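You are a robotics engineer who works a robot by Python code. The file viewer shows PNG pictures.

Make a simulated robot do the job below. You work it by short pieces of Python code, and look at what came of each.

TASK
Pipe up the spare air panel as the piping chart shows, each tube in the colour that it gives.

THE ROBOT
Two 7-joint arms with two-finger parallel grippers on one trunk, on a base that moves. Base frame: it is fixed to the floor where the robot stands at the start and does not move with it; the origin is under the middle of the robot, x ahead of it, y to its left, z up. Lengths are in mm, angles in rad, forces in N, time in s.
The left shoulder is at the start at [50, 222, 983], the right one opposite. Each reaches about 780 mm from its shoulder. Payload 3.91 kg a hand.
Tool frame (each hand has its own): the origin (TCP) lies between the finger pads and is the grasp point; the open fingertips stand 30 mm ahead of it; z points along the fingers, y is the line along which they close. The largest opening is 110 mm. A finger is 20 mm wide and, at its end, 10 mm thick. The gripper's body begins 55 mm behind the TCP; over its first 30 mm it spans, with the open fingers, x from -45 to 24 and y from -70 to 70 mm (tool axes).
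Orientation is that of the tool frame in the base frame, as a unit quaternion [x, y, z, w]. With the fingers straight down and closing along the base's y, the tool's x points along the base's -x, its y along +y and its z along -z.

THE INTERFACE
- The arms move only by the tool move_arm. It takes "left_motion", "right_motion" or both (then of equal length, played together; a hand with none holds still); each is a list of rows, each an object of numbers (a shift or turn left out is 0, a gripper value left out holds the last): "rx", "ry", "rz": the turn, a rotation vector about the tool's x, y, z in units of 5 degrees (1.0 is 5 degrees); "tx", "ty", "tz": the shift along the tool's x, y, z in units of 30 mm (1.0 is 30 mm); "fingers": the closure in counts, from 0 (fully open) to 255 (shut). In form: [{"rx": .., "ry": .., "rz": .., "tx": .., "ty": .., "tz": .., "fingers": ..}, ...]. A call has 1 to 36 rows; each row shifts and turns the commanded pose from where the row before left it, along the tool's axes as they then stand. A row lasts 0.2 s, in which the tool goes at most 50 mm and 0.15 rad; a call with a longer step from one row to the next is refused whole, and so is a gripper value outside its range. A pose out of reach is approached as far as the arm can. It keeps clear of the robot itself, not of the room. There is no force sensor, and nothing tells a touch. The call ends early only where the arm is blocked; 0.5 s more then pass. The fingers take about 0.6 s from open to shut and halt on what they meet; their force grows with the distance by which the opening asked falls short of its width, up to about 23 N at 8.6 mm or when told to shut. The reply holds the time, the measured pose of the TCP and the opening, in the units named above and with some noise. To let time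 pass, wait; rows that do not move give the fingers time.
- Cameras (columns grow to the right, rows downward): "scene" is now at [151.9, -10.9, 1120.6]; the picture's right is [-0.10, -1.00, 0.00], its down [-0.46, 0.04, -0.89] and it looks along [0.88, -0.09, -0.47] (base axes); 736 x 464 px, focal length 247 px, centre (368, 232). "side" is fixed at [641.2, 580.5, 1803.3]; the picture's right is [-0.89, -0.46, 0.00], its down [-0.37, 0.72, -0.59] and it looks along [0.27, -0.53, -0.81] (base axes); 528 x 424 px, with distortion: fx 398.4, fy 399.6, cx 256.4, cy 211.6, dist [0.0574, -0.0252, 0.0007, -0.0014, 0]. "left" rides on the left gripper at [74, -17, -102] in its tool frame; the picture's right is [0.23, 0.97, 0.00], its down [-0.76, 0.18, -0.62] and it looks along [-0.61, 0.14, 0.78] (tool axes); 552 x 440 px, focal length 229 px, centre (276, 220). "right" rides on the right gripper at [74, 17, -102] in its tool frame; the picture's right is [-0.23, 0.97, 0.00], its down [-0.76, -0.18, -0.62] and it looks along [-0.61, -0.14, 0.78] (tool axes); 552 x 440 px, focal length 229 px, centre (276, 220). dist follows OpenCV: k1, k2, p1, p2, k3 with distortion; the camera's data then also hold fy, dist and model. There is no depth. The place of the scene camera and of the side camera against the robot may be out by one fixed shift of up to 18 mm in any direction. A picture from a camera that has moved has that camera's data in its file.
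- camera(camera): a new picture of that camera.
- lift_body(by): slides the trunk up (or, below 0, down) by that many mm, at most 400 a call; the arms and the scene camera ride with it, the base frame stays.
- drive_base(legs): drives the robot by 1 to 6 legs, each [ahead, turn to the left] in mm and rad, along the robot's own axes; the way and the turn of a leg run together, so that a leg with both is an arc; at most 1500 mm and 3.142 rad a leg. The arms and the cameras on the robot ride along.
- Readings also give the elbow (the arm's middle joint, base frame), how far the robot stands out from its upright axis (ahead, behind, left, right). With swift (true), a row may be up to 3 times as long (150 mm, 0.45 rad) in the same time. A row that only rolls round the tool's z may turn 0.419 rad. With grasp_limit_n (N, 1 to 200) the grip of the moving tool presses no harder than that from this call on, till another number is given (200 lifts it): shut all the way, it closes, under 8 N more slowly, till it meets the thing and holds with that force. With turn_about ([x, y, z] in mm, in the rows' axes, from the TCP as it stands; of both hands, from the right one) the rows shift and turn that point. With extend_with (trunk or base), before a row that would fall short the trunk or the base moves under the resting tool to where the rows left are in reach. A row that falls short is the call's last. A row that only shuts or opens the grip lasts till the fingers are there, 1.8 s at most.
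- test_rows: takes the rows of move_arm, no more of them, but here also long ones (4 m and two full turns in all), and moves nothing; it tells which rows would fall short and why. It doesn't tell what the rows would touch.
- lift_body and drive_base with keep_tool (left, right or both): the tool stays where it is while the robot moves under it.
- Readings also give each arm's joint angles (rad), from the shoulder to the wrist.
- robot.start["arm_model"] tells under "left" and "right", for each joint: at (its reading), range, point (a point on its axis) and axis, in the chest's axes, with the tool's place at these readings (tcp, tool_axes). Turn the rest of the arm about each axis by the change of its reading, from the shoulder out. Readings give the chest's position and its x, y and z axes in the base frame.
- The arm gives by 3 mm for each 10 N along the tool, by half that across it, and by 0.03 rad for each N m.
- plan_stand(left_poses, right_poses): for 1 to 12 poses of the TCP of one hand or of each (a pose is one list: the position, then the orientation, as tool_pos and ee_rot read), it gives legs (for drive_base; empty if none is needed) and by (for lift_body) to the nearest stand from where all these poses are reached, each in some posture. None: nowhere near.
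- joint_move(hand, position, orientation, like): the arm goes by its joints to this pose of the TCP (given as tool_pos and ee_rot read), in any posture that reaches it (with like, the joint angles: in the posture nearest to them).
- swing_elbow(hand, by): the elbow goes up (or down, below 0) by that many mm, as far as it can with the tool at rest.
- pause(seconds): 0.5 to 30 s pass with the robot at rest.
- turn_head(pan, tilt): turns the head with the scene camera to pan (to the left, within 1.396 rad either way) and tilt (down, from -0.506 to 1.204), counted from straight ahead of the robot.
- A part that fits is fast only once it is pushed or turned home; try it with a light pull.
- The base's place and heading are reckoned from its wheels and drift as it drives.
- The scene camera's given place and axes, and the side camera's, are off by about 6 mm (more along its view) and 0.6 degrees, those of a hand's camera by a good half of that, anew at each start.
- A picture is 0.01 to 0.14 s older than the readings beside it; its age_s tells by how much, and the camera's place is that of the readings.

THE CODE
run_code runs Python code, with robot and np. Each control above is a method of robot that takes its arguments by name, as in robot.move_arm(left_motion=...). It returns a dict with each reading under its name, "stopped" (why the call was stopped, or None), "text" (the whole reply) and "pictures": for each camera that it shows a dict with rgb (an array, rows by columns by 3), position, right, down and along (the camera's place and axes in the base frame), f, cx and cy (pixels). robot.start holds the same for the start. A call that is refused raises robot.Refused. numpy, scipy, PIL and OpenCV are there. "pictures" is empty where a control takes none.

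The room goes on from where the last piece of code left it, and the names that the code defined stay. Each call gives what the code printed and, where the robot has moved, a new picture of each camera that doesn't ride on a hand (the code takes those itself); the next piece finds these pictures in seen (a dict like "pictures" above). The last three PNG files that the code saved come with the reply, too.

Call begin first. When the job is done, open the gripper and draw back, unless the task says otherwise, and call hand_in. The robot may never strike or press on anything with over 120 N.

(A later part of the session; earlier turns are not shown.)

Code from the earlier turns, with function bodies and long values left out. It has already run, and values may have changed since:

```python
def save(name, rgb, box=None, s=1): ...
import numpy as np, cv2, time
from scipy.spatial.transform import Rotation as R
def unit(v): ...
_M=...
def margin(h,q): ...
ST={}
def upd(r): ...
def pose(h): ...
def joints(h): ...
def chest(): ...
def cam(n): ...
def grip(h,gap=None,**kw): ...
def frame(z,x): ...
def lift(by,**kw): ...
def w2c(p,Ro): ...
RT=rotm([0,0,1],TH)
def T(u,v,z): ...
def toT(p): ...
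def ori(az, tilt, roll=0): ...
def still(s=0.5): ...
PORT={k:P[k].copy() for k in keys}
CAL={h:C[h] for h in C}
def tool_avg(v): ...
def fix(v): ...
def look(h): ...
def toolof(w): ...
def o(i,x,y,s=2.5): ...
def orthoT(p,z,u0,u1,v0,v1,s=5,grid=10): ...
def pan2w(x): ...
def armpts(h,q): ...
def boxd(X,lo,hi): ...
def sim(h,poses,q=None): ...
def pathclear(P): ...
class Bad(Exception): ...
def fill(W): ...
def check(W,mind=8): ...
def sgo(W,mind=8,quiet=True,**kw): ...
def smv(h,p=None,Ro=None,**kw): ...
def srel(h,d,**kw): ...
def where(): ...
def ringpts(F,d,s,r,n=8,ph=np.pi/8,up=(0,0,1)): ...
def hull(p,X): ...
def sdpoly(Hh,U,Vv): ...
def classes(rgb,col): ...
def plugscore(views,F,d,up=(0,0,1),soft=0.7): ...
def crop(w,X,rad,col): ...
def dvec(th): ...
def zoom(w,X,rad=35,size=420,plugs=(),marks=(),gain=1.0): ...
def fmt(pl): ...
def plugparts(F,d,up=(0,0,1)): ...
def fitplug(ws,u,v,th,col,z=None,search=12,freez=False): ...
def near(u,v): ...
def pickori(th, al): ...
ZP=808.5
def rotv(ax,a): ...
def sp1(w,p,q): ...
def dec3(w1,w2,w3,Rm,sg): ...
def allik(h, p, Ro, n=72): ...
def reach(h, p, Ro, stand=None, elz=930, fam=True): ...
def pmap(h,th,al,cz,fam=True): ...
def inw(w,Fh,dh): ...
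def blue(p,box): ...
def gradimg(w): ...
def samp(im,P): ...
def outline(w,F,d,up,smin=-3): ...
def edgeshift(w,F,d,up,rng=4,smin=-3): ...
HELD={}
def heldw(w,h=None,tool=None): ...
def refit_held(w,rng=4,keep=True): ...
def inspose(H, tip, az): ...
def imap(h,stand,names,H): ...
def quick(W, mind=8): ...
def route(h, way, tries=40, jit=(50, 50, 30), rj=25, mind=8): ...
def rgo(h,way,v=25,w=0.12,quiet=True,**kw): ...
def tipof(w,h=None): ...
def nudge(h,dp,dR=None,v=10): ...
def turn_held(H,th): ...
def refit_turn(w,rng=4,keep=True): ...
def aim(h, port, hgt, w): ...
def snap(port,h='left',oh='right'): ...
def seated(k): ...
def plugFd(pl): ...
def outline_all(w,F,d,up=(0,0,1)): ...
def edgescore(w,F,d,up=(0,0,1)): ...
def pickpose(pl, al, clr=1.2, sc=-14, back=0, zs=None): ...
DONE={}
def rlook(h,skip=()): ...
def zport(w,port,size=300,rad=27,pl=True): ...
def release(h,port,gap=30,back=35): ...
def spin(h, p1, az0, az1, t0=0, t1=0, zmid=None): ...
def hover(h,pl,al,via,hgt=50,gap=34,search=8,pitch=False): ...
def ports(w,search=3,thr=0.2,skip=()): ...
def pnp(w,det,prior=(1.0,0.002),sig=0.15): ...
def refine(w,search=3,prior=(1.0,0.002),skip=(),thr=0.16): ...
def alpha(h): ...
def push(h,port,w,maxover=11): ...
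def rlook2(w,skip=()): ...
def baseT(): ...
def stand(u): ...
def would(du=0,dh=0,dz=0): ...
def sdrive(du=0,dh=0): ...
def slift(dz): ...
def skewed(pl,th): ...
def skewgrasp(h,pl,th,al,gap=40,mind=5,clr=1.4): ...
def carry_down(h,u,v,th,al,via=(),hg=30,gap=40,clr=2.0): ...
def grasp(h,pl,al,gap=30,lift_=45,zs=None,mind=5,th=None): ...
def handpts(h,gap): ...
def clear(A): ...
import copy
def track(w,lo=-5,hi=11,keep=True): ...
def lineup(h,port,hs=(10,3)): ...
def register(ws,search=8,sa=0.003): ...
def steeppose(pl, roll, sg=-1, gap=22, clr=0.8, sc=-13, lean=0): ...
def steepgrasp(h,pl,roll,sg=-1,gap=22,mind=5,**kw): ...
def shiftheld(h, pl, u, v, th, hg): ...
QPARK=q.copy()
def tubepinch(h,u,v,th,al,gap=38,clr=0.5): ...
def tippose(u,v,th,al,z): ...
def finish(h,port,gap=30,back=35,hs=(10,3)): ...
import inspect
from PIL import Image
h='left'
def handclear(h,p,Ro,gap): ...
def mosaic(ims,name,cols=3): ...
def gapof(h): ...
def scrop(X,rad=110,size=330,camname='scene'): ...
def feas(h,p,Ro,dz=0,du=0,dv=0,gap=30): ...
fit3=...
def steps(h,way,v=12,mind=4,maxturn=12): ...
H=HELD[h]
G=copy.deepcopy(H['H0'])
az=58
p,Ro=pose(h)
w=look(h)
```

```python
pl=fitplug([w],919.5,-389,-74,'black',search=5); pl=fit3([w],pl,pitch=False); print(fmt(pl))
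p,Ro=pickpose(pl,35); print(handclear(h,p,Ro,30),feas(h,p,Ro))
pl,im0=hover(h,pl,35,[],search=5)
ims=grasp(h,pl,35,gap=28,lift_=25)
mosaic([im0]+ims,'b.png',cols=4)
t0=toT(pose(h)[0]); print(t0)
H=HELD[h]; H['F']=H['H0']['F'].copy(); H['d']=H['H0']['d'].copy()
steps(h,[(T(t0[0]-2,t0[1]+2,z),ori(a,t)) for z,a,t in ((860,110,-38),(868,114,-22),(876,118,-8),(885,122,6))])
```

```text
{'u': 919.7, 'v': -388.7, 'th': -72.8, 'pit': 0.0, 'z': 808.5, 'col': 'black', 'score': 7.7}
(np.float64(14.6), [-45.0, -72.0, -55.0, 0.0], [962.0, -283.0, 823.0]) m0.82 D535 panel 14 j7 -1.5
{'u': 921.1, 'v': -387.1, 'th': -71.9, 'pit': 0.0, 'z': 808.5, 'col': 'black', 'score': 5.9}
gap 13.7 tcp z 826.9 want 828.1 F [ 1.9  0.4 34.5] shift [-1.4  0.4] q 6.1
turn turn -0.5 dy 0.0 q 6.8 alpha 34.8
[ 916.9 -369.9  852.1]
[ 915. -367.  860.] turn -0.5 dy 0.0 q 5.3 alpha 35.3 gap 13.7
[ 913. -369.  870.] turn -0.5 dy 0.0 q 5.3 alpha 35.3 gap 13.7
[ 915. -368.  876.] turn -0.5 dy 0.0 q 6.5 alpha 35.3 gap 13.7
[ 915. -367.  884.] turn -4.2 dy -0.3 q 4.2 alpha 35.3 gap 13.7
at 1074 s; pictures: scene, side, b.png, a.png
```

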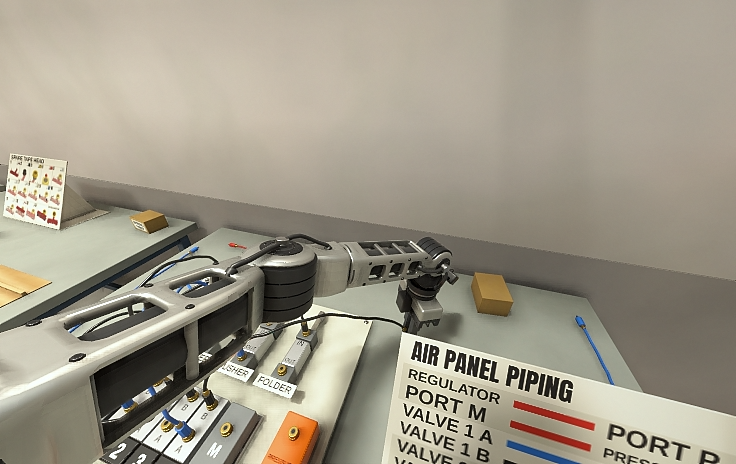

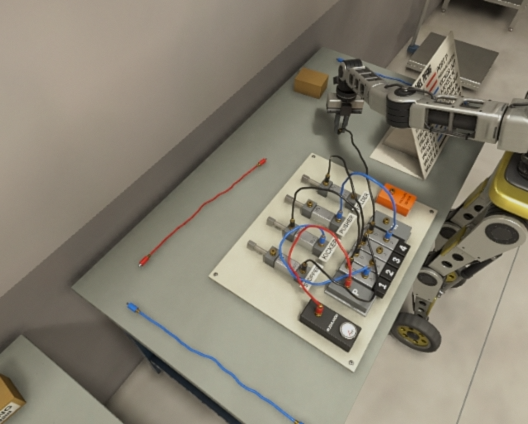

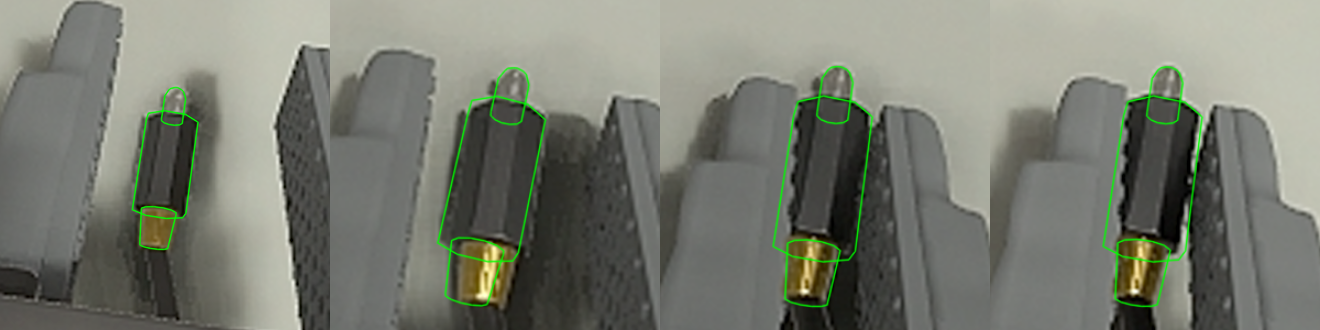

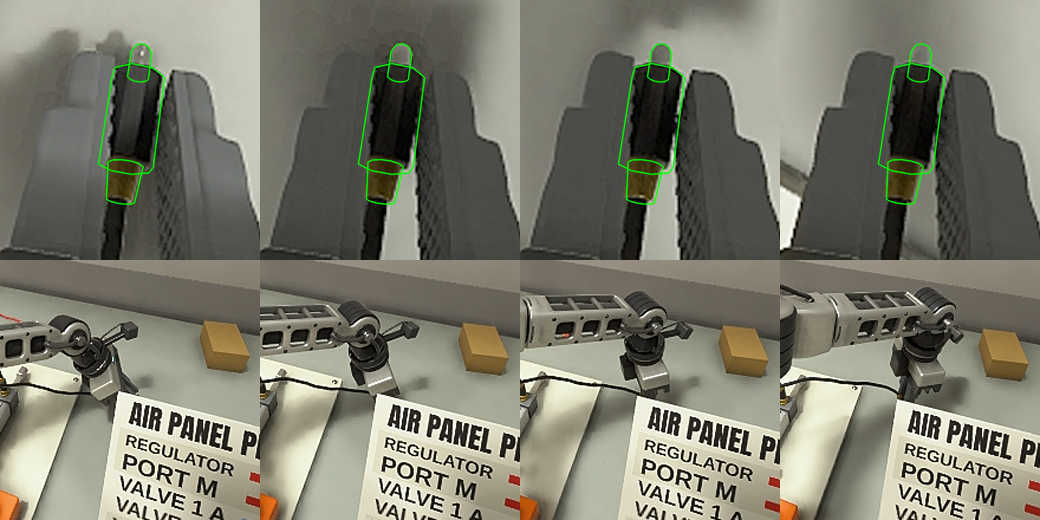

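```python
steps(h,[(T(905,-340,915),ori(125,14)),(T(895,-305,960),ori(130,18)),(T(890,-265,1010),ori(138,22)),(T(892,-215,1050),ori(146,25)),(T(895,-160,1070),ori(154,26))])
```

```text
[ 905. -340.  917.] turn 1.8 dy -0.3 q 4.4 alpha 35.3 gap 13.7
[ 897. -308.  959.] turn -1.2 dy -0.3 q 5.9 alpha 35.3 gap 13.7
[ 889. -262. 1010.] turn 0.2 dy -0.3 q 5.6 alpha 35.3 gap 13.7
[ 891. -215. 1049.] turn 0.2 dy -0.3 q 5.8 alpha 35.3 gap 13.7
[ 895. -162. 1071.] turn 0.2 dy -0.3 q 6.1 alpha 35.3 gap 13.7
at 1084 s; pictures: scene, side, a.png
```

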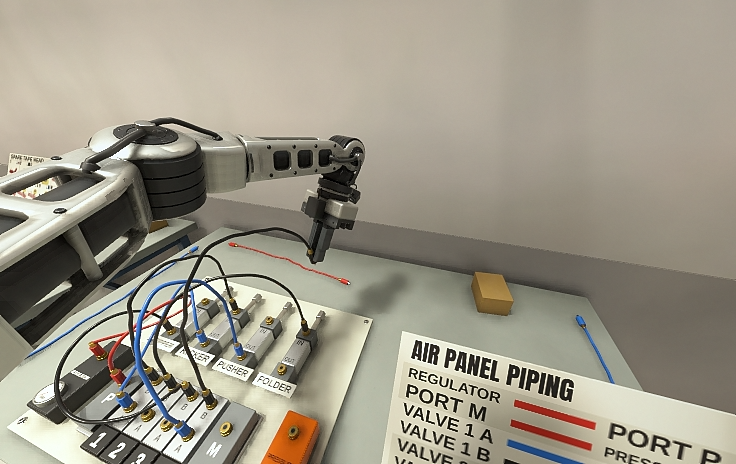

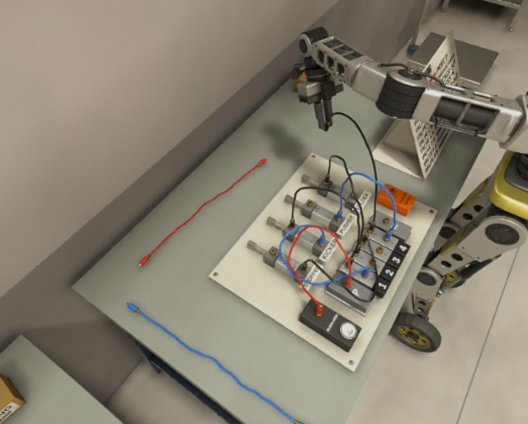

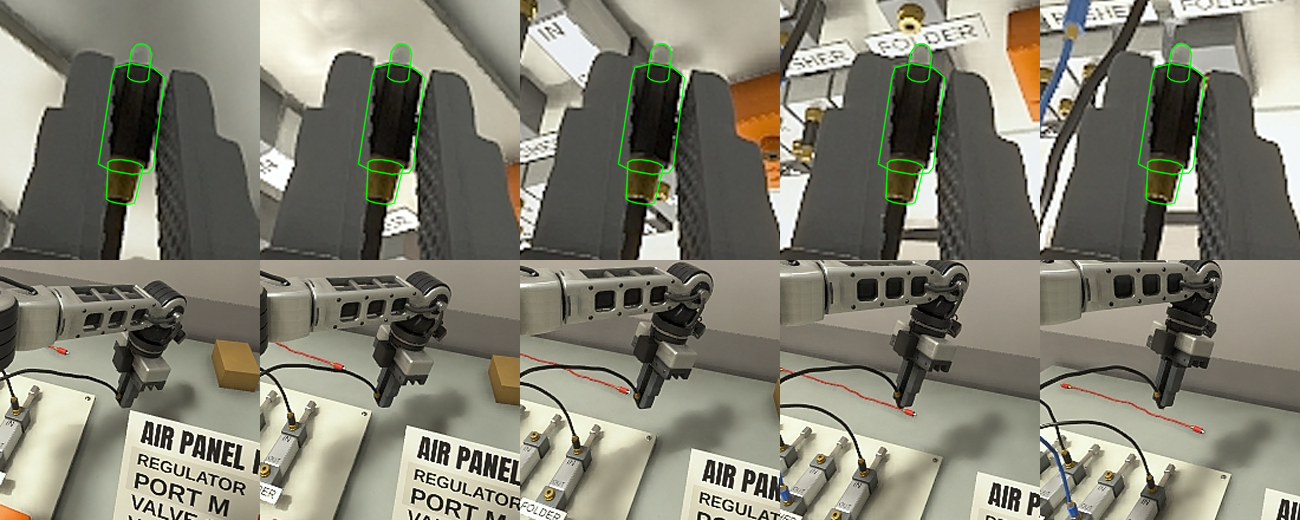

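```python
H=HELD[h]; H['F']=H['H0']['F']+[0,-0.3,0]; az=156
p,Ro=inspose(H,PORT['PUSH_IN']+[0,0,30],az)
pe,_=inspose(H,PORT['PUSH_IN']+[0,0,-16],az); print([feas(h,pe,Ro,dz) for dz in (0,-40,-80)])
steps(h,[(T(885,-100,1060),ori(156,28)),(T(872,-55,1020),ori(156,31)),(T(868,-40,975),ori(156,34))])
```

```text
['m0.36 D574 plugs 33 j7 -0.7', 'm0.32 D562 plugs 33 j7 -0.2', 'm0.27 D553 plugs 33 j7 -0.2']
[ 884. -100. 1060.] turn 0.2 dy 0.0 q 6.1 alpha 35.3 gap 13.7
[ 873.  -52. 1020.] turn -2.0 dy 0.0 q 5.0 alpha 35.3 gap 13.7
[868. -42. 974.] turn -0.5 dy -0.3 q 5.6 alpha 35.3 gap 13.7
at 1090 s; pictures: scene, side, a.png
```

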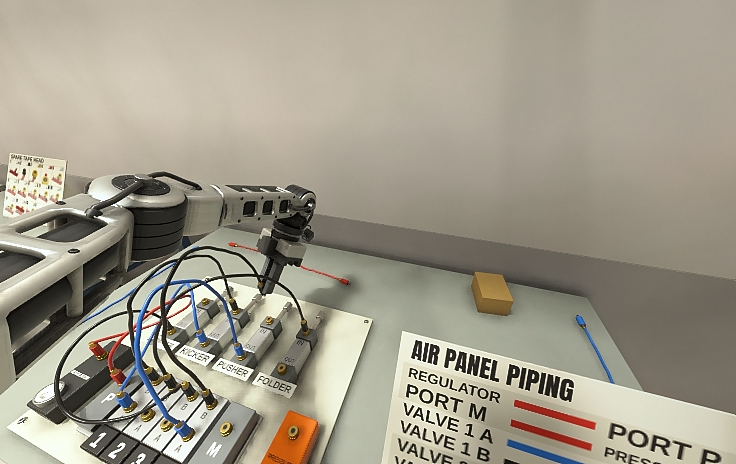

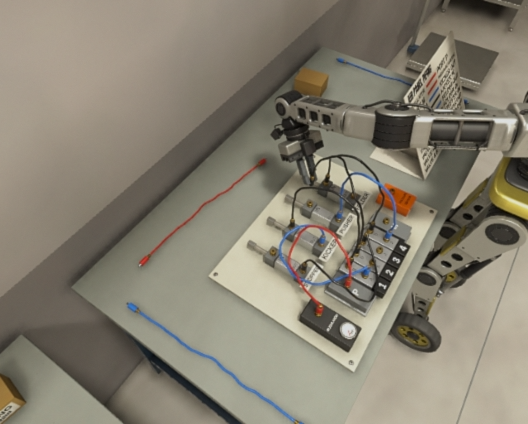

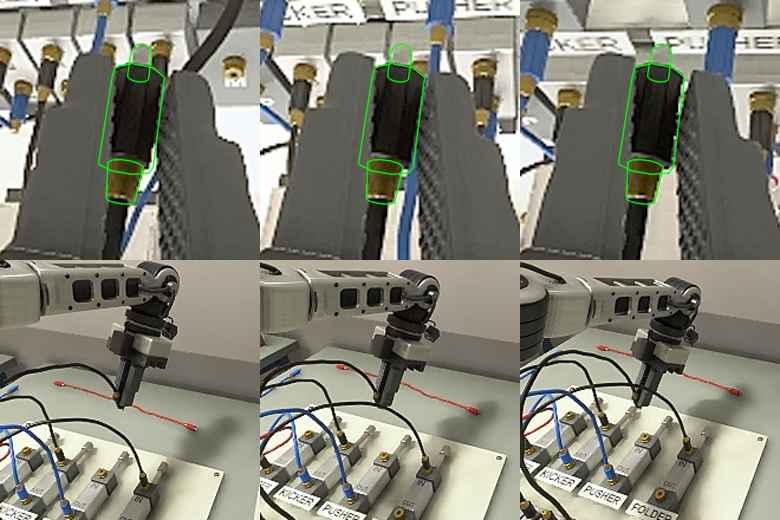

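```python
steps(h,[(p,Ro)])
w=look(h); register([w],search=12,sa=0.01); w=rlook(h); print(track(w,keep=False)); print(w['det'].keys())
Image.fromarray(w['rgb']).resize((1104,880)).save('b.png')
mosaic([zport(w,'PUSH_IN'),zoom(w,heldw(w)[0]-10*heldw(w)[1],size=300,rad=30,gain=1.5,plugs=[heldw(w)])],'a.png',cols=2)
```

```text
[861. -42. 934.] turn -0.5 dy 0.0 q 6.5 alpha 35.3 gap 13.7
panel [609.3  21.7 865.3] ang -0.1417 n [4] res 0.10
turn -0.5 dy 0.0 q 6.5 alpha 35.3
dict_keys(['M', 'STOP_IN', 'PUSH_IN', 'FOLD_OUT'])
at 1092 s; pictures: scene, side, b.png, a.png
```

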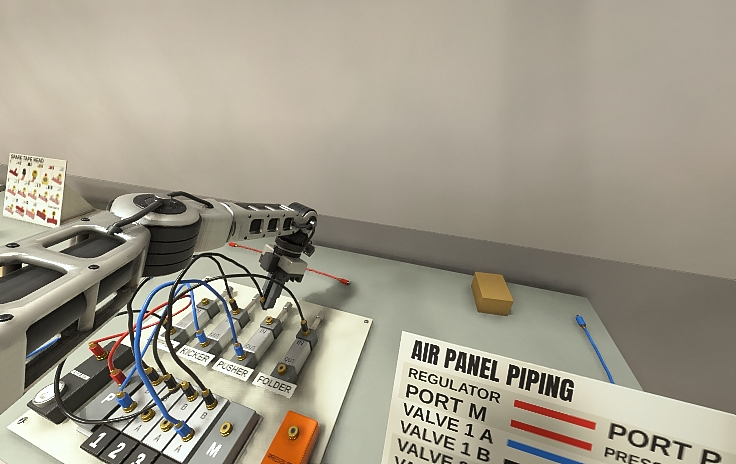

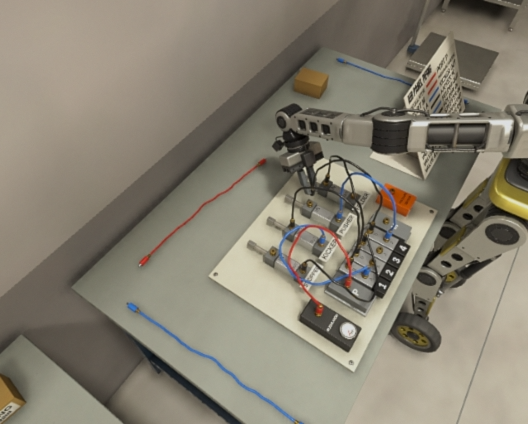

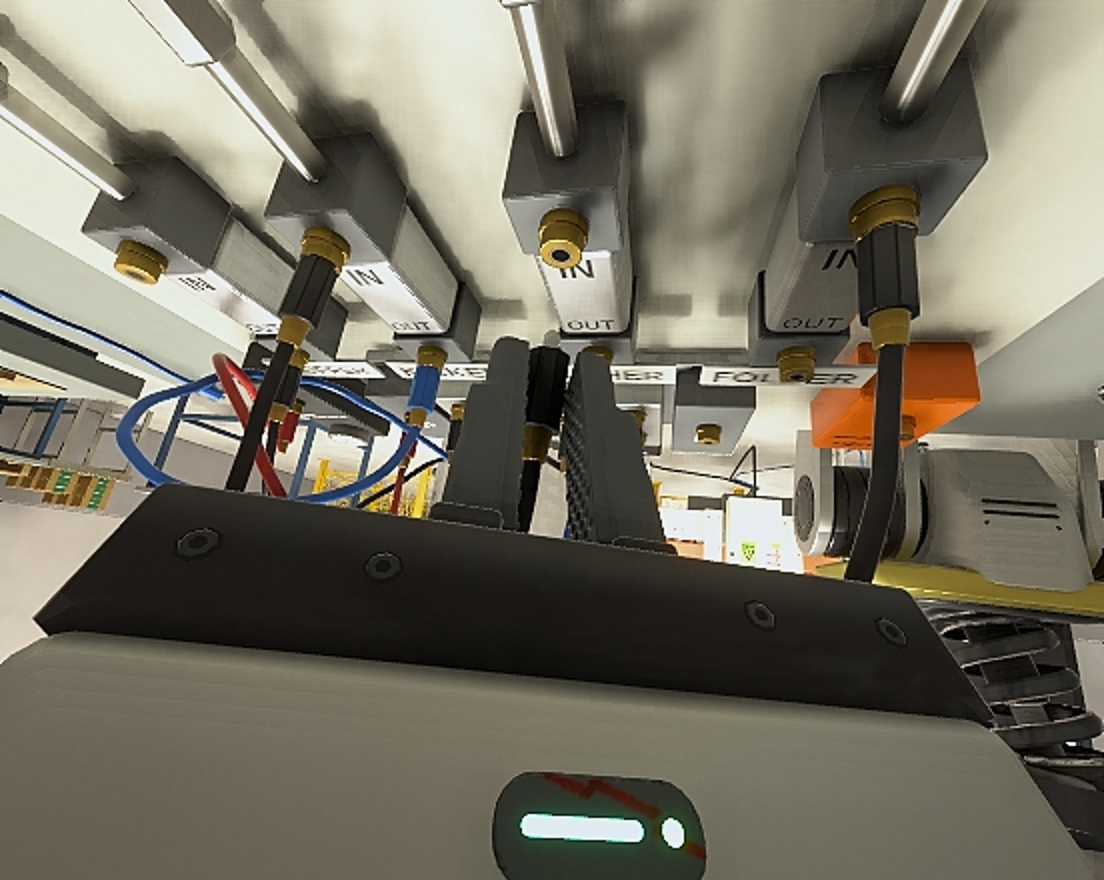

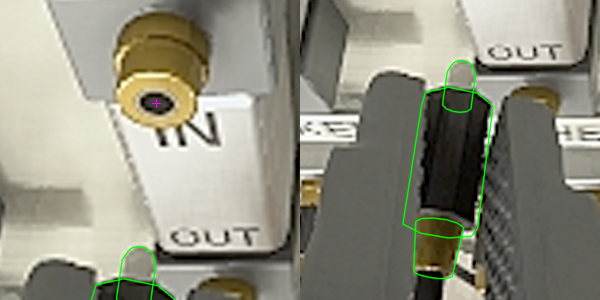

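```python
ok=finish('left','PUSH_IN')
```

```text
hover [-1.4 -0.1 10.6] seen turn -0.5 dy -0.3 q 7.4 alpha 35.3 ports 2 True pnp [-0.1  0.4 -0.2]
hover [-0.7  0.5  2.6] seen turn 1.0 dy -0.3 q 6.7 alpha 35.3 ports 2 True pnp [-1.4  0.6  0.5]
-6 [ 0.2 -0.1 -1.3] 0 | NOT ENTERED
NOT DONE
at 1097 s; pictures: scene, side, a.png
```

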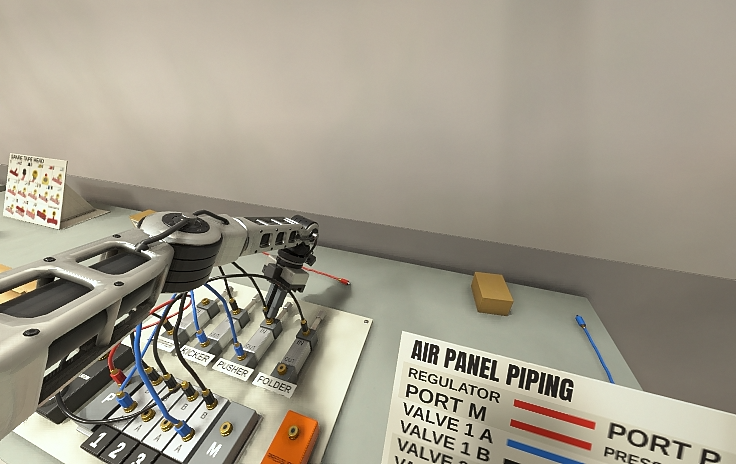

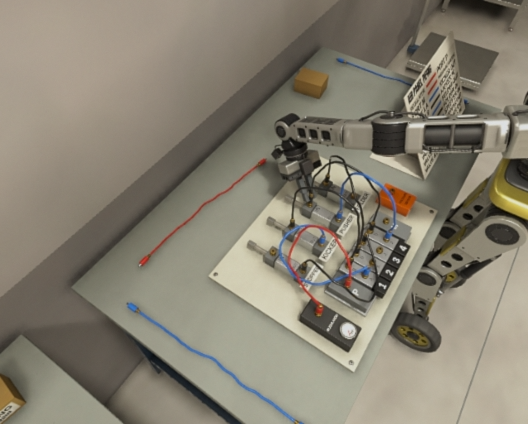

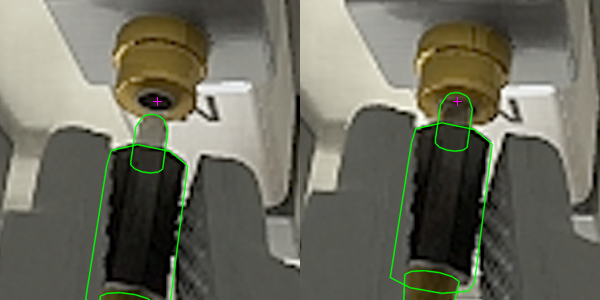

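```python
still(); w=rlook(h); where(); print(toT(tipof(w)-PORT['PUSH_IN']),w['det'].keys(),w.get('pnp'),track(w,keep=False))
w0=look(h); print(toT(tipof(w0)-PORT['PUSH_IN']))
mosaic([zoom(w,PORT['PUSH_IN'],rad=16,size=500,gain=1.6),zoom(w,PORT['PUSH_IN'],rad=16,size=500,gain=1.6,plugs=[heldw(w)],marks=[PORT['PUSH_IN']])],'a.png',cols=2)
```

```text
left [861.5 -41.6 902.4] z [-0.53, 0.23, -0.82] x [0.74, -0.34, -0.58] gap 13.7 q [1.36, 0.44, -1.98, 0.58, -1.42, 1.74, -0.28] elbow [ 698.2  -73.7 1168.8]
right [ 523.5 -835.6 1630.7] z [0.19, 0.28, 0.94] x [-0.05, 0.96, -0.28] gap 109.9 q [2.38, -0.04, 1.2, 2.02, 0.68, -1.99, 0.56] elbow [ 622.7 -639.7 1453.6]
[ 1.1  0.3 -2.3] dict_keys(['PUSH_IN', 'FOLD_OUT']) [ 0.   0.6 -0.5  0.  -0.   0. ] turn -4.2 dy -0.3 q 6.0 alpha 35.3
[ 1.  -0.4 -1.6]
at 1097 s; pictures: scene, side, a.png
```

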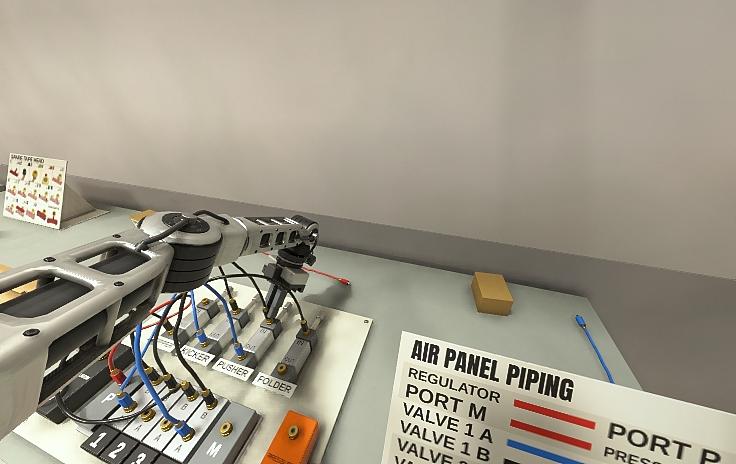

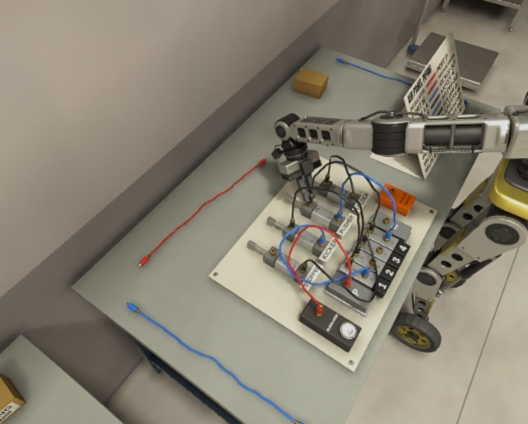

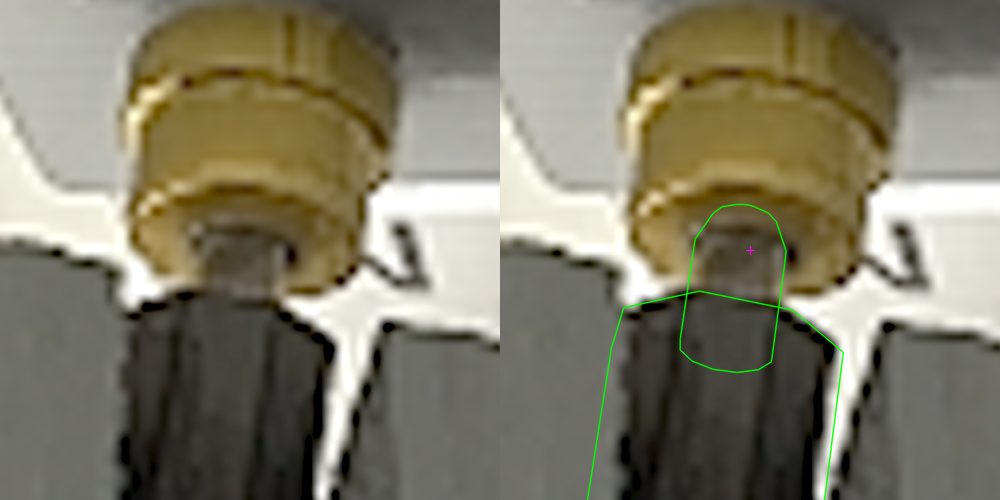

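```python
ok,ims=push(h,'PUSH_IN',w); print(ok)
mosaic(ims,'a.png',cols=len(ims))
```

```text
-6 [ 0.4  0.3 -5. ] 1 | -11 [ 0.6  0.3 -9.5] 1 | -15 [ 0.8 -0.  -9.5] 1 | press [ 0.9  0.2 -9.7] 1 | pull [ 0.5  0.3 -9.6] 1 | gap 13.7
True
at 1105 s; pictures: scene, side, a.png
```

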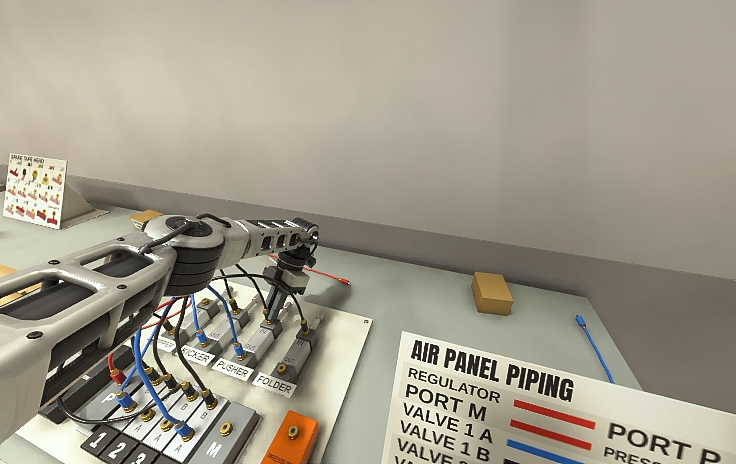

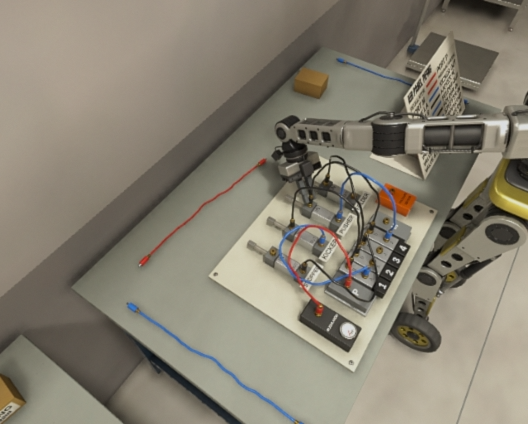

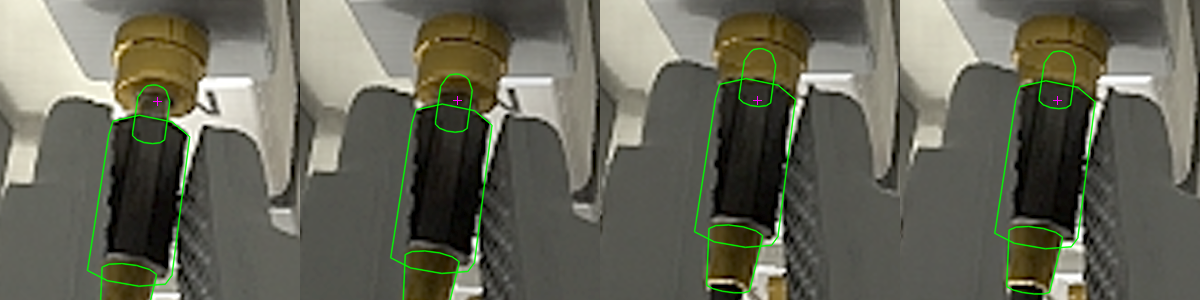

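```python
im=release(h,'PUSH_IN'); print(DONE)
p,Ro=pose(h)
rgo(h,[(p+RT@np.array([15,-8,60.]),ori(156,25),0),(T(905,-120,1080),ori(150,10),1),(T(860,-220,1150),ori(140,-10),0)],v=18,jit=(10,10,10),rj=6)
save('a.png',im)
where(); print(ST['head pan, tilt'])
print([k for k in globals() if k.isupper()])
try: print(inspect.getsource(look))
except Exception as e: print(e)
```

```text
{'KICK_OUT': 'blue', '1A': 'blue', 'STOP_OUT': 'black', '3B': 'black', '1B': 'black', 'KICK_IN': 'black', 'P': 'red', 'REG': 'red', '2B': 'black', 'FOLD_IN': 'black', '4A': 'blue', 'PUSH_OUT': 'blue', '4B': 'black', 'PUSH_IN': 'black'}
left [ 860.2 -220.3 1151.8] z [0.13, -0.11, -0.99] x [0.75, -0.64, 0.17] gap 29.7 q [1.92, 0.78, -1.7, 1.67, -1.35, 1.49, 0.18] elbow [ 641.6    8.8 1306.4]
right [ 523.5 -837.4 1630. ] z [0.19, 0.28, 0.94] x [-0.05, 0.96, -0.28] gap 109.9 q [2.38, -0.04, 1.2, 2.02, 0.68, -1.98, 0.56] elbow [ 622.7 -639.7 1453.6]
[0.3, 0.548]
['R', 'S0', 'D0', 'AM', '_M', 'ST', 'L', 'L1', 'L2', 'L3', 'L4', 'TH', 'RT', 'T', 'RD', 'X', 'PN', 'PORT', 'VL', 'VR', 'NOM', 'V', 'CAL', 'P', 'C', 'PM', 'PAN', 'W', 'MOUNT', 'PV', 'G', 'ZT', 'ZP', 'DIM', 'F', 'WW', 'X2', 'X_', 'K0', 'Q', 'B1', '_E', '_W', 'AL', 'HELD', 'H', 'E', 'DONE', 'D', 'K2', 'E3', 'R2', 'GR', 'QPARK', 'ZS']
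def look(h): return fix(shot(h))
at 1112 s; pictures: scene, side, a.png
```

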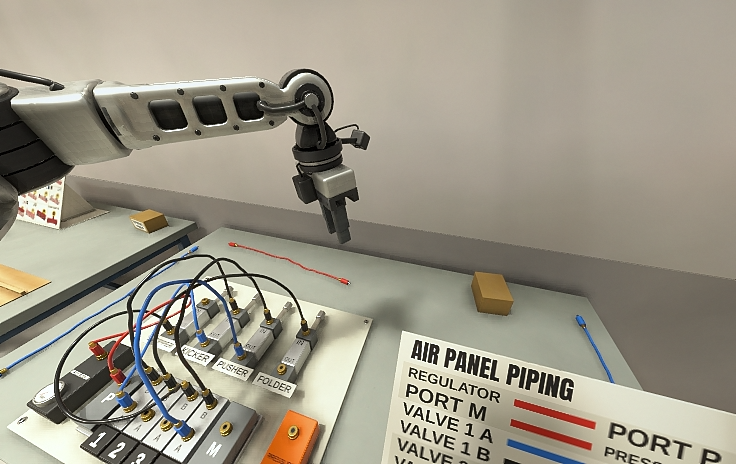

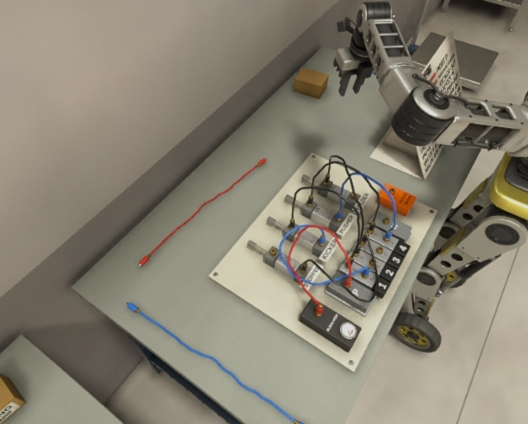

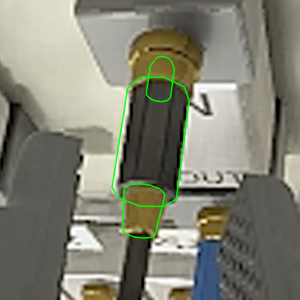

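```python
print(CAL.keys() if hasattr(CAL,'keys') else CAL); print({k:np.round(v,4) for k,v in CAL.items()} if hasattr(CAL,'keys') else ''); print(QPARK)
RPARK=(pose('right'),np.array(joints('right')))
r='right'
for az in (0,-20,-45,-90,-135,-180):
    print(az,feas(r,T(600,-840,1100),ori(az,20)),feas(r,T(610,-810,830),ori(az,28)))
p0,R0=pose(r)
for az in (-90,-120,-150):
  way=[(T(700,-900,1480),ori(az,0)@np.eye(3) if False else frame(RT@unit([0.9,-0.1,0.3]),RT@unit([0,1,0.])),1),(T(680,-880,1250),ori(az,0),1),(T(600,-860,1150),ori(-20,15),0)]
  try: W=route(r,way,jit=(40,40,40),rj=20); print(az,'ok')
  except Bad as e: print(az,e)
```

```text
dict_keys(['left', 'right'])
{'left': array([ 1.7, -1.6,  3.4, -0. ,  0. ,  0. ]), 'right': array([ 3.4, -1.1,  5.5,  0. ,  0. ,  0. ])}
[ 2.7  1.8 -1.4  2.   0.9  0.2  2.3]
0 m0.09 D243 chart 127 j7 0.8 m0.37 D315 chart 15 j7 2.6
-20 D225 m0.13 D300 chart -5 j7 -2.9
-45 D215 no D293
-90 m0.05 D233 chart 9 j7 2.8 m0.34 D315 chart -38 j7 -0.4
-135 m0.23 D280 chart 75 j7 -1.7 m0.57 D364 chart -79 j7 0.1
-180 m0.40 D323 chart 95 j7 0.2 m0.68 D406 chart -30 j7 0.4
-90 ok
-120 ok
-150 ok
at 1112 s; pictures: scene, side
```

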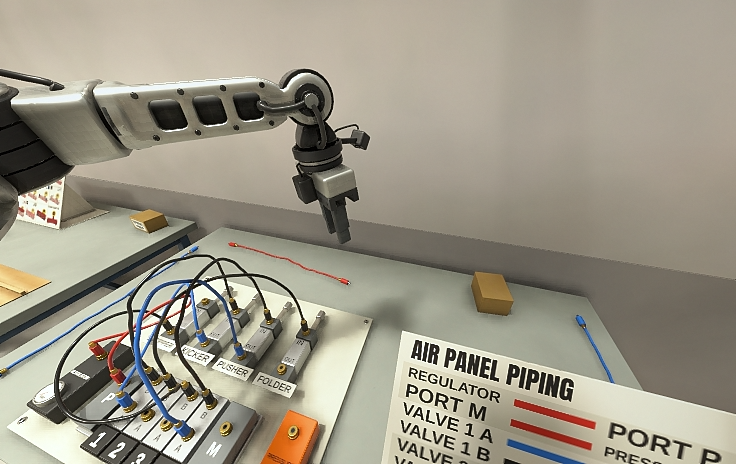

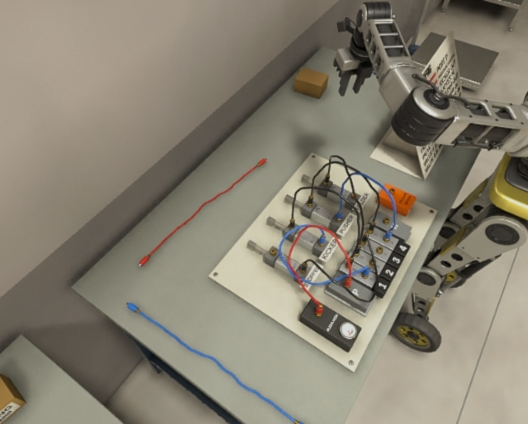

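```python
print(feas(r,T(610,-810,830),ori(180,-22)),feas(r,T(905,-410,832),ori(115,0)),feas(r,T(905,-410,832),ori(115,-10)),feas(r,T(880,-800,1150),ori(180,-20)))
way=[(T(700,-900,1480),frame(RT@unit([0.9,-0.1,0.3]),RT@unit([0.0,1,0.])),1),(T(720,-890,1290),ori(-140,-35),1),(T(690,-850,1160),ori(180,-20),0)]
rgo(r,way,v=28,w=0.14,jit=(40,40,30),rj=20); still(); where(); w=look(r)
Image.fromarray(w['rgb']).resize((1104,880)).save('a.png')
save('b.png',orthoT(w,ZP,480,900,-900,-700,2.4,20))
```

```text
m0.37 D314 chart 13 j7 -0.1 m0.31 D569 chart -44 j7 1.9 m0.24 D570 chart -46 j7 2.0 m0.64 D436 chart 114 j7 0.4
left [ 861.9 -219.8 1150.8] z [0.13, -0.11, -0.99] x [0.75, -0.64, 0.17] gap 29.7 q [1.93, 0.78, -1.73, 1.67, -1.34, 1.48, 0.18] elbow [ 637.7   10.7 1310.7]
right [ 689.3 -849.3 1160.4] z [0.35, -0.01, -0.94] x [0.94, -0.0, 0.35] gap 109.9 q [0.31, 2.53, -0.62, 2.16, 2.39, -0.7, 3.02] elbow [ 370.3 -811.5 1468. ]
at 1119 s; pictures: scene, side, a.png, b.png
```

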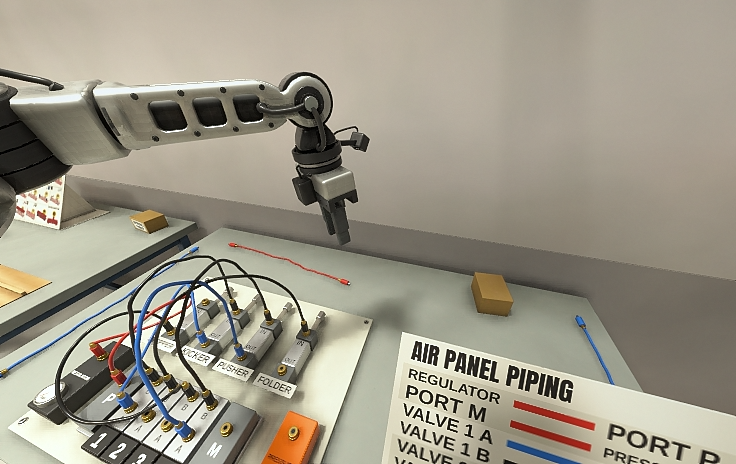

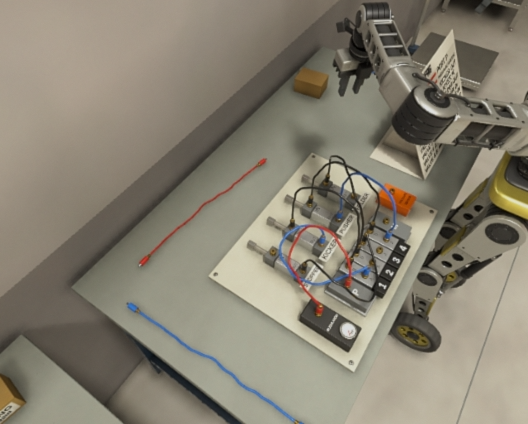

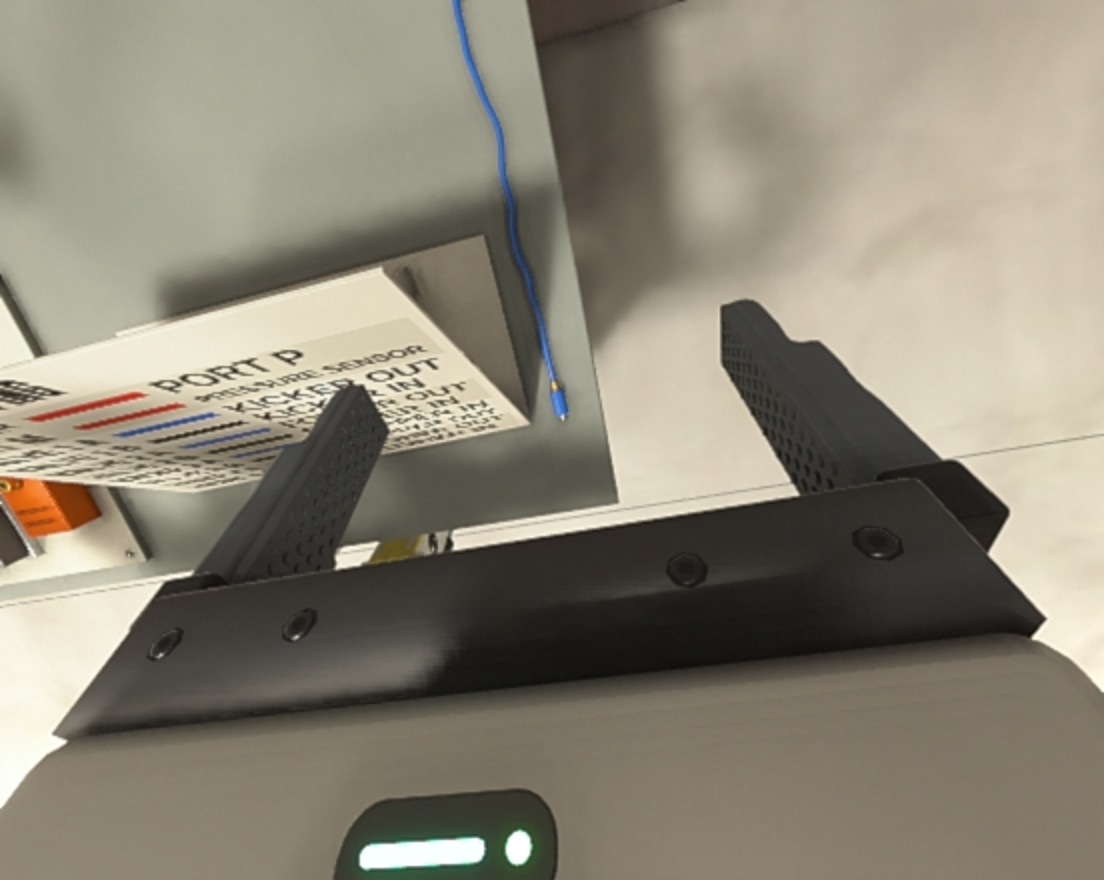

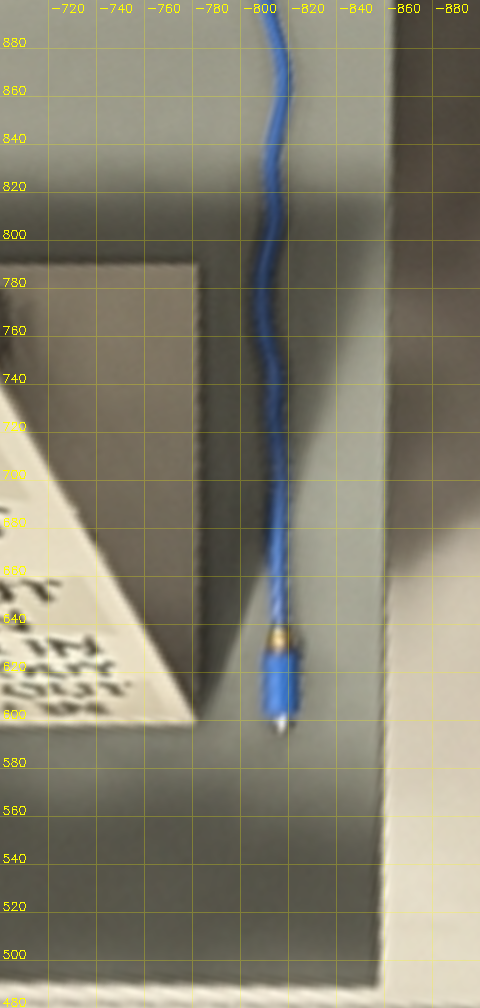

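```python
def best(h,p,Ro,dz=0,mm=0.1):
    old=ST['chest position']; c,Rc=chest(); ST['chest position']=c+[0,0,dz]
    try:
        pw,Rw=w2c(p,Ro); D=np.linalg.norm(pw-190*Rw[:,2]-_M[h]['pt'][1])
        S=allik(h,pw,Rw) if ALLC else allik(h,p,Ro); out=[]
        for q in S:
            m=margin(h,q)
            if m<mm: continue
            A=armpts(h,q); cl=clear(A); cl.pop('table'); out.append((round(min(cl.values())),round(float(m),2),np.round(q,2).tolist(),toT(A[3,:3]).round(0).tolist()))
        out.sort(reverse=True); return round(D),out
    finally: ST['chest position']=old
p,Ro=pose(r); 
for ALLC in (True,False):
    try:
        S=allik(r,*w2c(p,Ro)) if ALLC else allik(r,p,Ro); S=np.array(S); print(ALLC,S.shape,np.abs(S-np.array(joints(r))).max(1).min() if len(S) else None)
    except Exception as e: print(ALLC,e)
```

```text
True setting an array element with a sequence. The requested array has an inhomogeneous shape after 2 dimensions. The detected shape was (3, 80) + inhomogeneous part.
False setting an array element with a sequence. The requested array has an inhomogeneous shape after 2 dimensions. The detected shape was (3, 0) + inhomogeneous part.
at 1119 s; pictures: none, as the robot has not moved
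```

```python
S=allik(r,*w2c(p,Ro)); print([np.shape(s) for s in S]); print([np.array(s)[:2] for s in S])
```

```text
[(80, 7), (80,), (80, 3)]
[array([[-0.9,  1.3,  1.4,  2.2,  1.6, -1.7, -2.8],
       [-0.6,  1.3,  1.2,  2.2,  1.5, -1.8, -2.8]]), array([0.2, 0.2]), array([[   7.3, -514.7,  -39.9],
       [  18.4, -513. ,  -58.4]])]
at 1119 s; pictures: none, as the robot has not moved
```

```python
def best(h,p,Ro,dz=0,mm=0.1):
    old=ST['chest position']; c,Rc=chest(); ST['chest position']=c+[0,0,dz]
    try:
        pw,Rw=w2c(p,Ro); D=np.linalg.norm(pw-190*Rw[:,2]-_M[h]['pt'][1]); out=[]
        for q,m,e in zip(*allik(h,pw,Rw)):
            if m<mm: continue
            A=armpts(h,q); cl=clear(A); cl.pop('table'); out.append((round(min(cl.values())),round(float(m),2),np.round(q,2).tolist(),toT(A[3,:3]).round(0).tolist()))
        out.sort(reverse=True); return round(D),out
    finally: ST['chest position']=old
for nm,p,Ro in [('set',T(905,-410,832),ori(115,0)),('set2',T(930,-440,832),ori(110,0)),('grasp',T(605,-817,830),ori(180,-22)),('hi',T(880,-350,1300),ori(150,-10)),('far',T(950,-780,832),ori(270,0))]:
    D,o=best(r,p,Ro); print(nm,D,len(o)); [print('   ',x) for x in o[:2]]; o.sort(key=lambda x:-x[1]); [print('  m',x) for x in o[:1]]
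```

```text
set 570 49
    (-9, 0.11, [1.4, -0.21, -2.46, 0.62, 2.23, -0.97, -1.31], [707.0, -555.0, 1175.0])
    (-9, 0.11, [1.4, -0.21, -2.46, 0.62, -0.91, 0.97, 1.83], [707.0, -555.0, 1175.0])
  m (-40, 0.31, [1.17, -0.09, -1.66, 0.62, 1.37, -1.23, -1.24], [697.0, -582.0, 1123.0])
set2 580 49
    (-20, 0.18, [1.33, -0.19, -2.38, 0.43, 2.2, -1.05, -1.37], [704.0, -560.0, 1155.0])
    (-20, 0.18, [1.33, -0.19, -2.38, 0.43, -0.94, 1.05, 1.77], [704.0, -560.0, 1155.0])
  m (-35, 0.28, [1.2, -0.13, -1.72, 0.43, 1.5, -1.19, -1.32], [698.0, -573.0, 1129.0])
grasp 319 60
    (20, 0.38, [0.58, 1.67, -1.71, 2.13, 0.15, -0.46, -1.72], [416.0, -926.0, 1246.0])
    (20, 0.38, [-0.12, 1.69, -1.05, 2.13, 0.03, -0.46, -1.55], [436.0, -926.0, 1255.0])
  m (20, 0.38, [0.58, 1.67, -1.71, 2.13, 0.15, -0.46, -1.72], [416.0, -926.0, 1246.0])
hi 574 12
    (230, 0.11, [2.22, -0.3, -1.97, 0.55, 2.22, -1.78, -1.84], [653.0, -525.0, 1402.0])
    (230, 0.11, [2.22, -0.3, -1.97, 0.55, -0.93, 1.78, 1.3], [653.0, -525.0, 1402.0])
  m (218, 0.13, [2.13, -0.27, -1.66, 0.55, 1.89, -1.86, -1.79], [666.0, -530.0, 1386.0])
far 587 0
at 1119 s; pictures: none, as the robot has not moved
```

```python
rgo(h,[(T(860,20,1290),ori(140,-25),0)],v=28)
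rgo(r,[(T(700,-930,1260),pose(r)[1],0)],v=25) if False else None
sdrive(-172); where()
tgt=(T(560,-900,1150),ori(180,-22))
D,o=best(r,*tgt); o.sort(key=lambda x:-x[1]); print(D); [print(x) for x in o[:6]]
```

```text
base [150.5, -424.3, -0.126] None stands [528.0, 293.0, 541.0, 511.0]
stand [204.094, -397.454, 0.011] {}
left [ 687.3   22.4 1287.4] z [0.32, -0.27, -0.91] x [0.7, -0.58, 0.42] gap 29.7 q [2.12, 1.14, -1.58, 1.22, -1.27, 1.74, -0.51] elbow [ 375.6   77.6 1311.5]
right [ 515.4 -848.  1160.7] z [0.35, -0.01, -0.94] x [0.94, -0.0, 0.35] gap 109.9 q [0.3, 2.53, -0.62, 2.15, 2.39, -0.7, 3.02] elbow [ 198.6 -809.5 1467.2]
371
(218, 0.6, [1.05, 1.82, -0.86, 1.91, -1.44, 1.34, 0.14], [205.0, -921.0, 1279.0])
(218, 0.6, [0.87, 1.87, -0.74, 1.91, -1.39, 1.27, 0.13], [202.0, -917.0, 1299.0])
(218, 0.6, [0.73, 1.92, -0.65, 1.91, -1.33, 1.2, 0.12], [201.0, -912.0, 1318.0])
(218, 0.59, [1.31, 1.78, -1.06, 1.91, -1.49, 1.41, 0.15], [209.0, -923.0, 1260.0])
(218, 0.59, [0.62, 1.98, -0.6, 1.91, -1.28, 1.13, 0.1], [200.0, -906.0, 1337.0])
(218, 0.53, [0.52, 2.04, -0.57, 1.91, -1.22, 1.06, 0.07], [202.0, -899.0, 1355.0])
at 1124 s; pictures: scene, side
```

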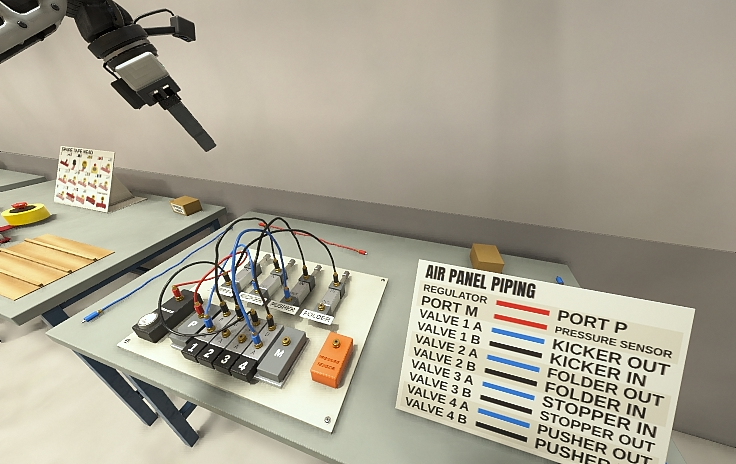

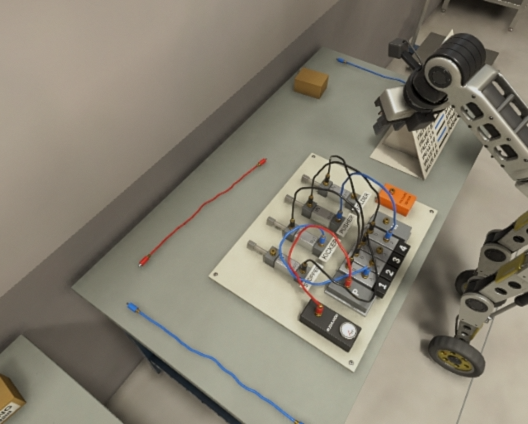

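```python
tgt=(T(490,-930,1200),ori(180,-22))
D,o=best(r,*tgt); o=[x for x in o if x[2][5]>0 and abs(x[2][6])<1.2]; o.sort(key=lambda x:-x[1]); print(D,o[0])
q0=np.array(joints(r)); q1=np.array(o[0][2])
print(min(min(clear(armpts(r,q0+(q1-q0)*s)).values()) for s in np.linspace(0,1,21)))
def jmove(h,p,Ro,like):
    res=robot.joint_move(hand=h,position=[float(x) for x in p],orientation=[float(x) for x in R.from_matrix(Ro).as_quat()],like=[float(x) for x in like]); upd(res); print(res['stopped']); return res
try: jmove(r,*tgt,q1)
except robot.Refused as e: print('refused',e)
where()
```

```text
371 (289, 0.52, [1.26, 2.01, -0.91, 1.91, -1.3, 1.49, -0.02], [146.0, -904.0, 1286.0])
246.01087362195017
None
left [ 687.4   22.4 1287. ] z [0.32, -0.27, -0.91] x [0.7, -0.58, 0.42] gap 29.7 q [2.12, 1.15, -1.58, 1.23, -1.27, 1.73, -0.51] elbow [ 379.3   78.1 1315.1]
right [ 489.  -930.8 1199. ] z [0.38, 0.0, -0.93] x [0.93, 0.0, 0.38] gap 109.9 q [1.25, 2.02, -0.92, 1.91, -1.3, 1.48, -0.03] elbow [ 144.4 -900.5 1288.7]
at 1129 s; pictures: scene, side
```

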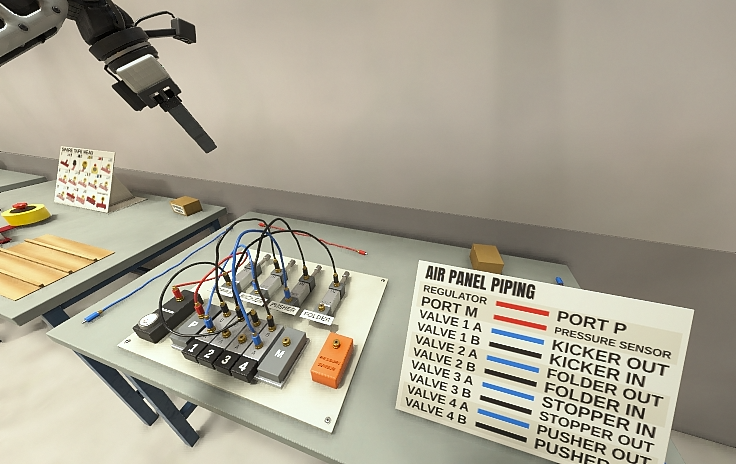

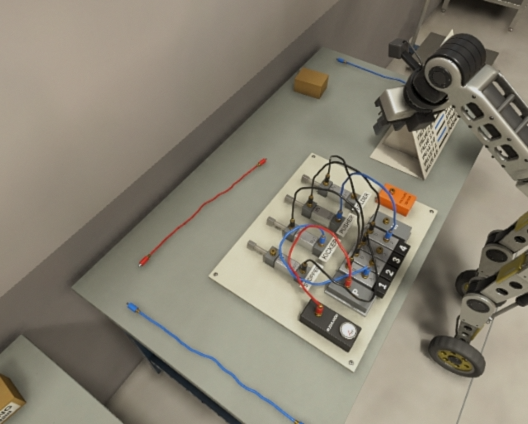

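```python
grip(r,36)
rgo(r,[(T(560,-840,1000),ori(180,-28),1),(T(585,-817,885),ori(180,-30),0)],v=25); still(); w=look(r)
pl=fitplug([w],616,-817,180,'blue',search=15); pl=fit3([w],pl,pitch=False); print(fmt(pl))
Image.fromarray(w['rgb']).resize((1104,880)).save('a.png')
save('b.png',zoom(w,plugFd(pl)[0]-13*plugFd(pl)[1],plugs=[plugFd(pl)],size=400,gain=1.2,rad=45))
for lean in (-22,-30,-35):
    p,Ro=steeppose(pl,0,-1,24,lean=lean,sc=-12); print(lean,toT(p),handclear(r,p,Ro,24))
```

```text
{'u': 614.9, 'v': -818.9, 'th': 182.8, 'pit': 0.0, 'z': 808.5, 'col': 'blue', 'score': 5.6}
-22 [ 603.7 -819.4  833.9] (np.float64(21.0), [80.0, 17.0, -112.0, 24.0], [637.0, -835.0, 968.0])
-30 [ 599.6 -819.6  833.3] (np.float64(33.5), [80.0, 17.0, -112.0, 24.0], [614.0, -836.0, 970.0])
-35 [ 597.  -819.7  832.6] (np.float64(44.2), [24.0, 0.0, -55.0, 0.0], [585.0, -820.0, 891.0])
at 1134 s; pictures: scene, side, a.png, b.png
```

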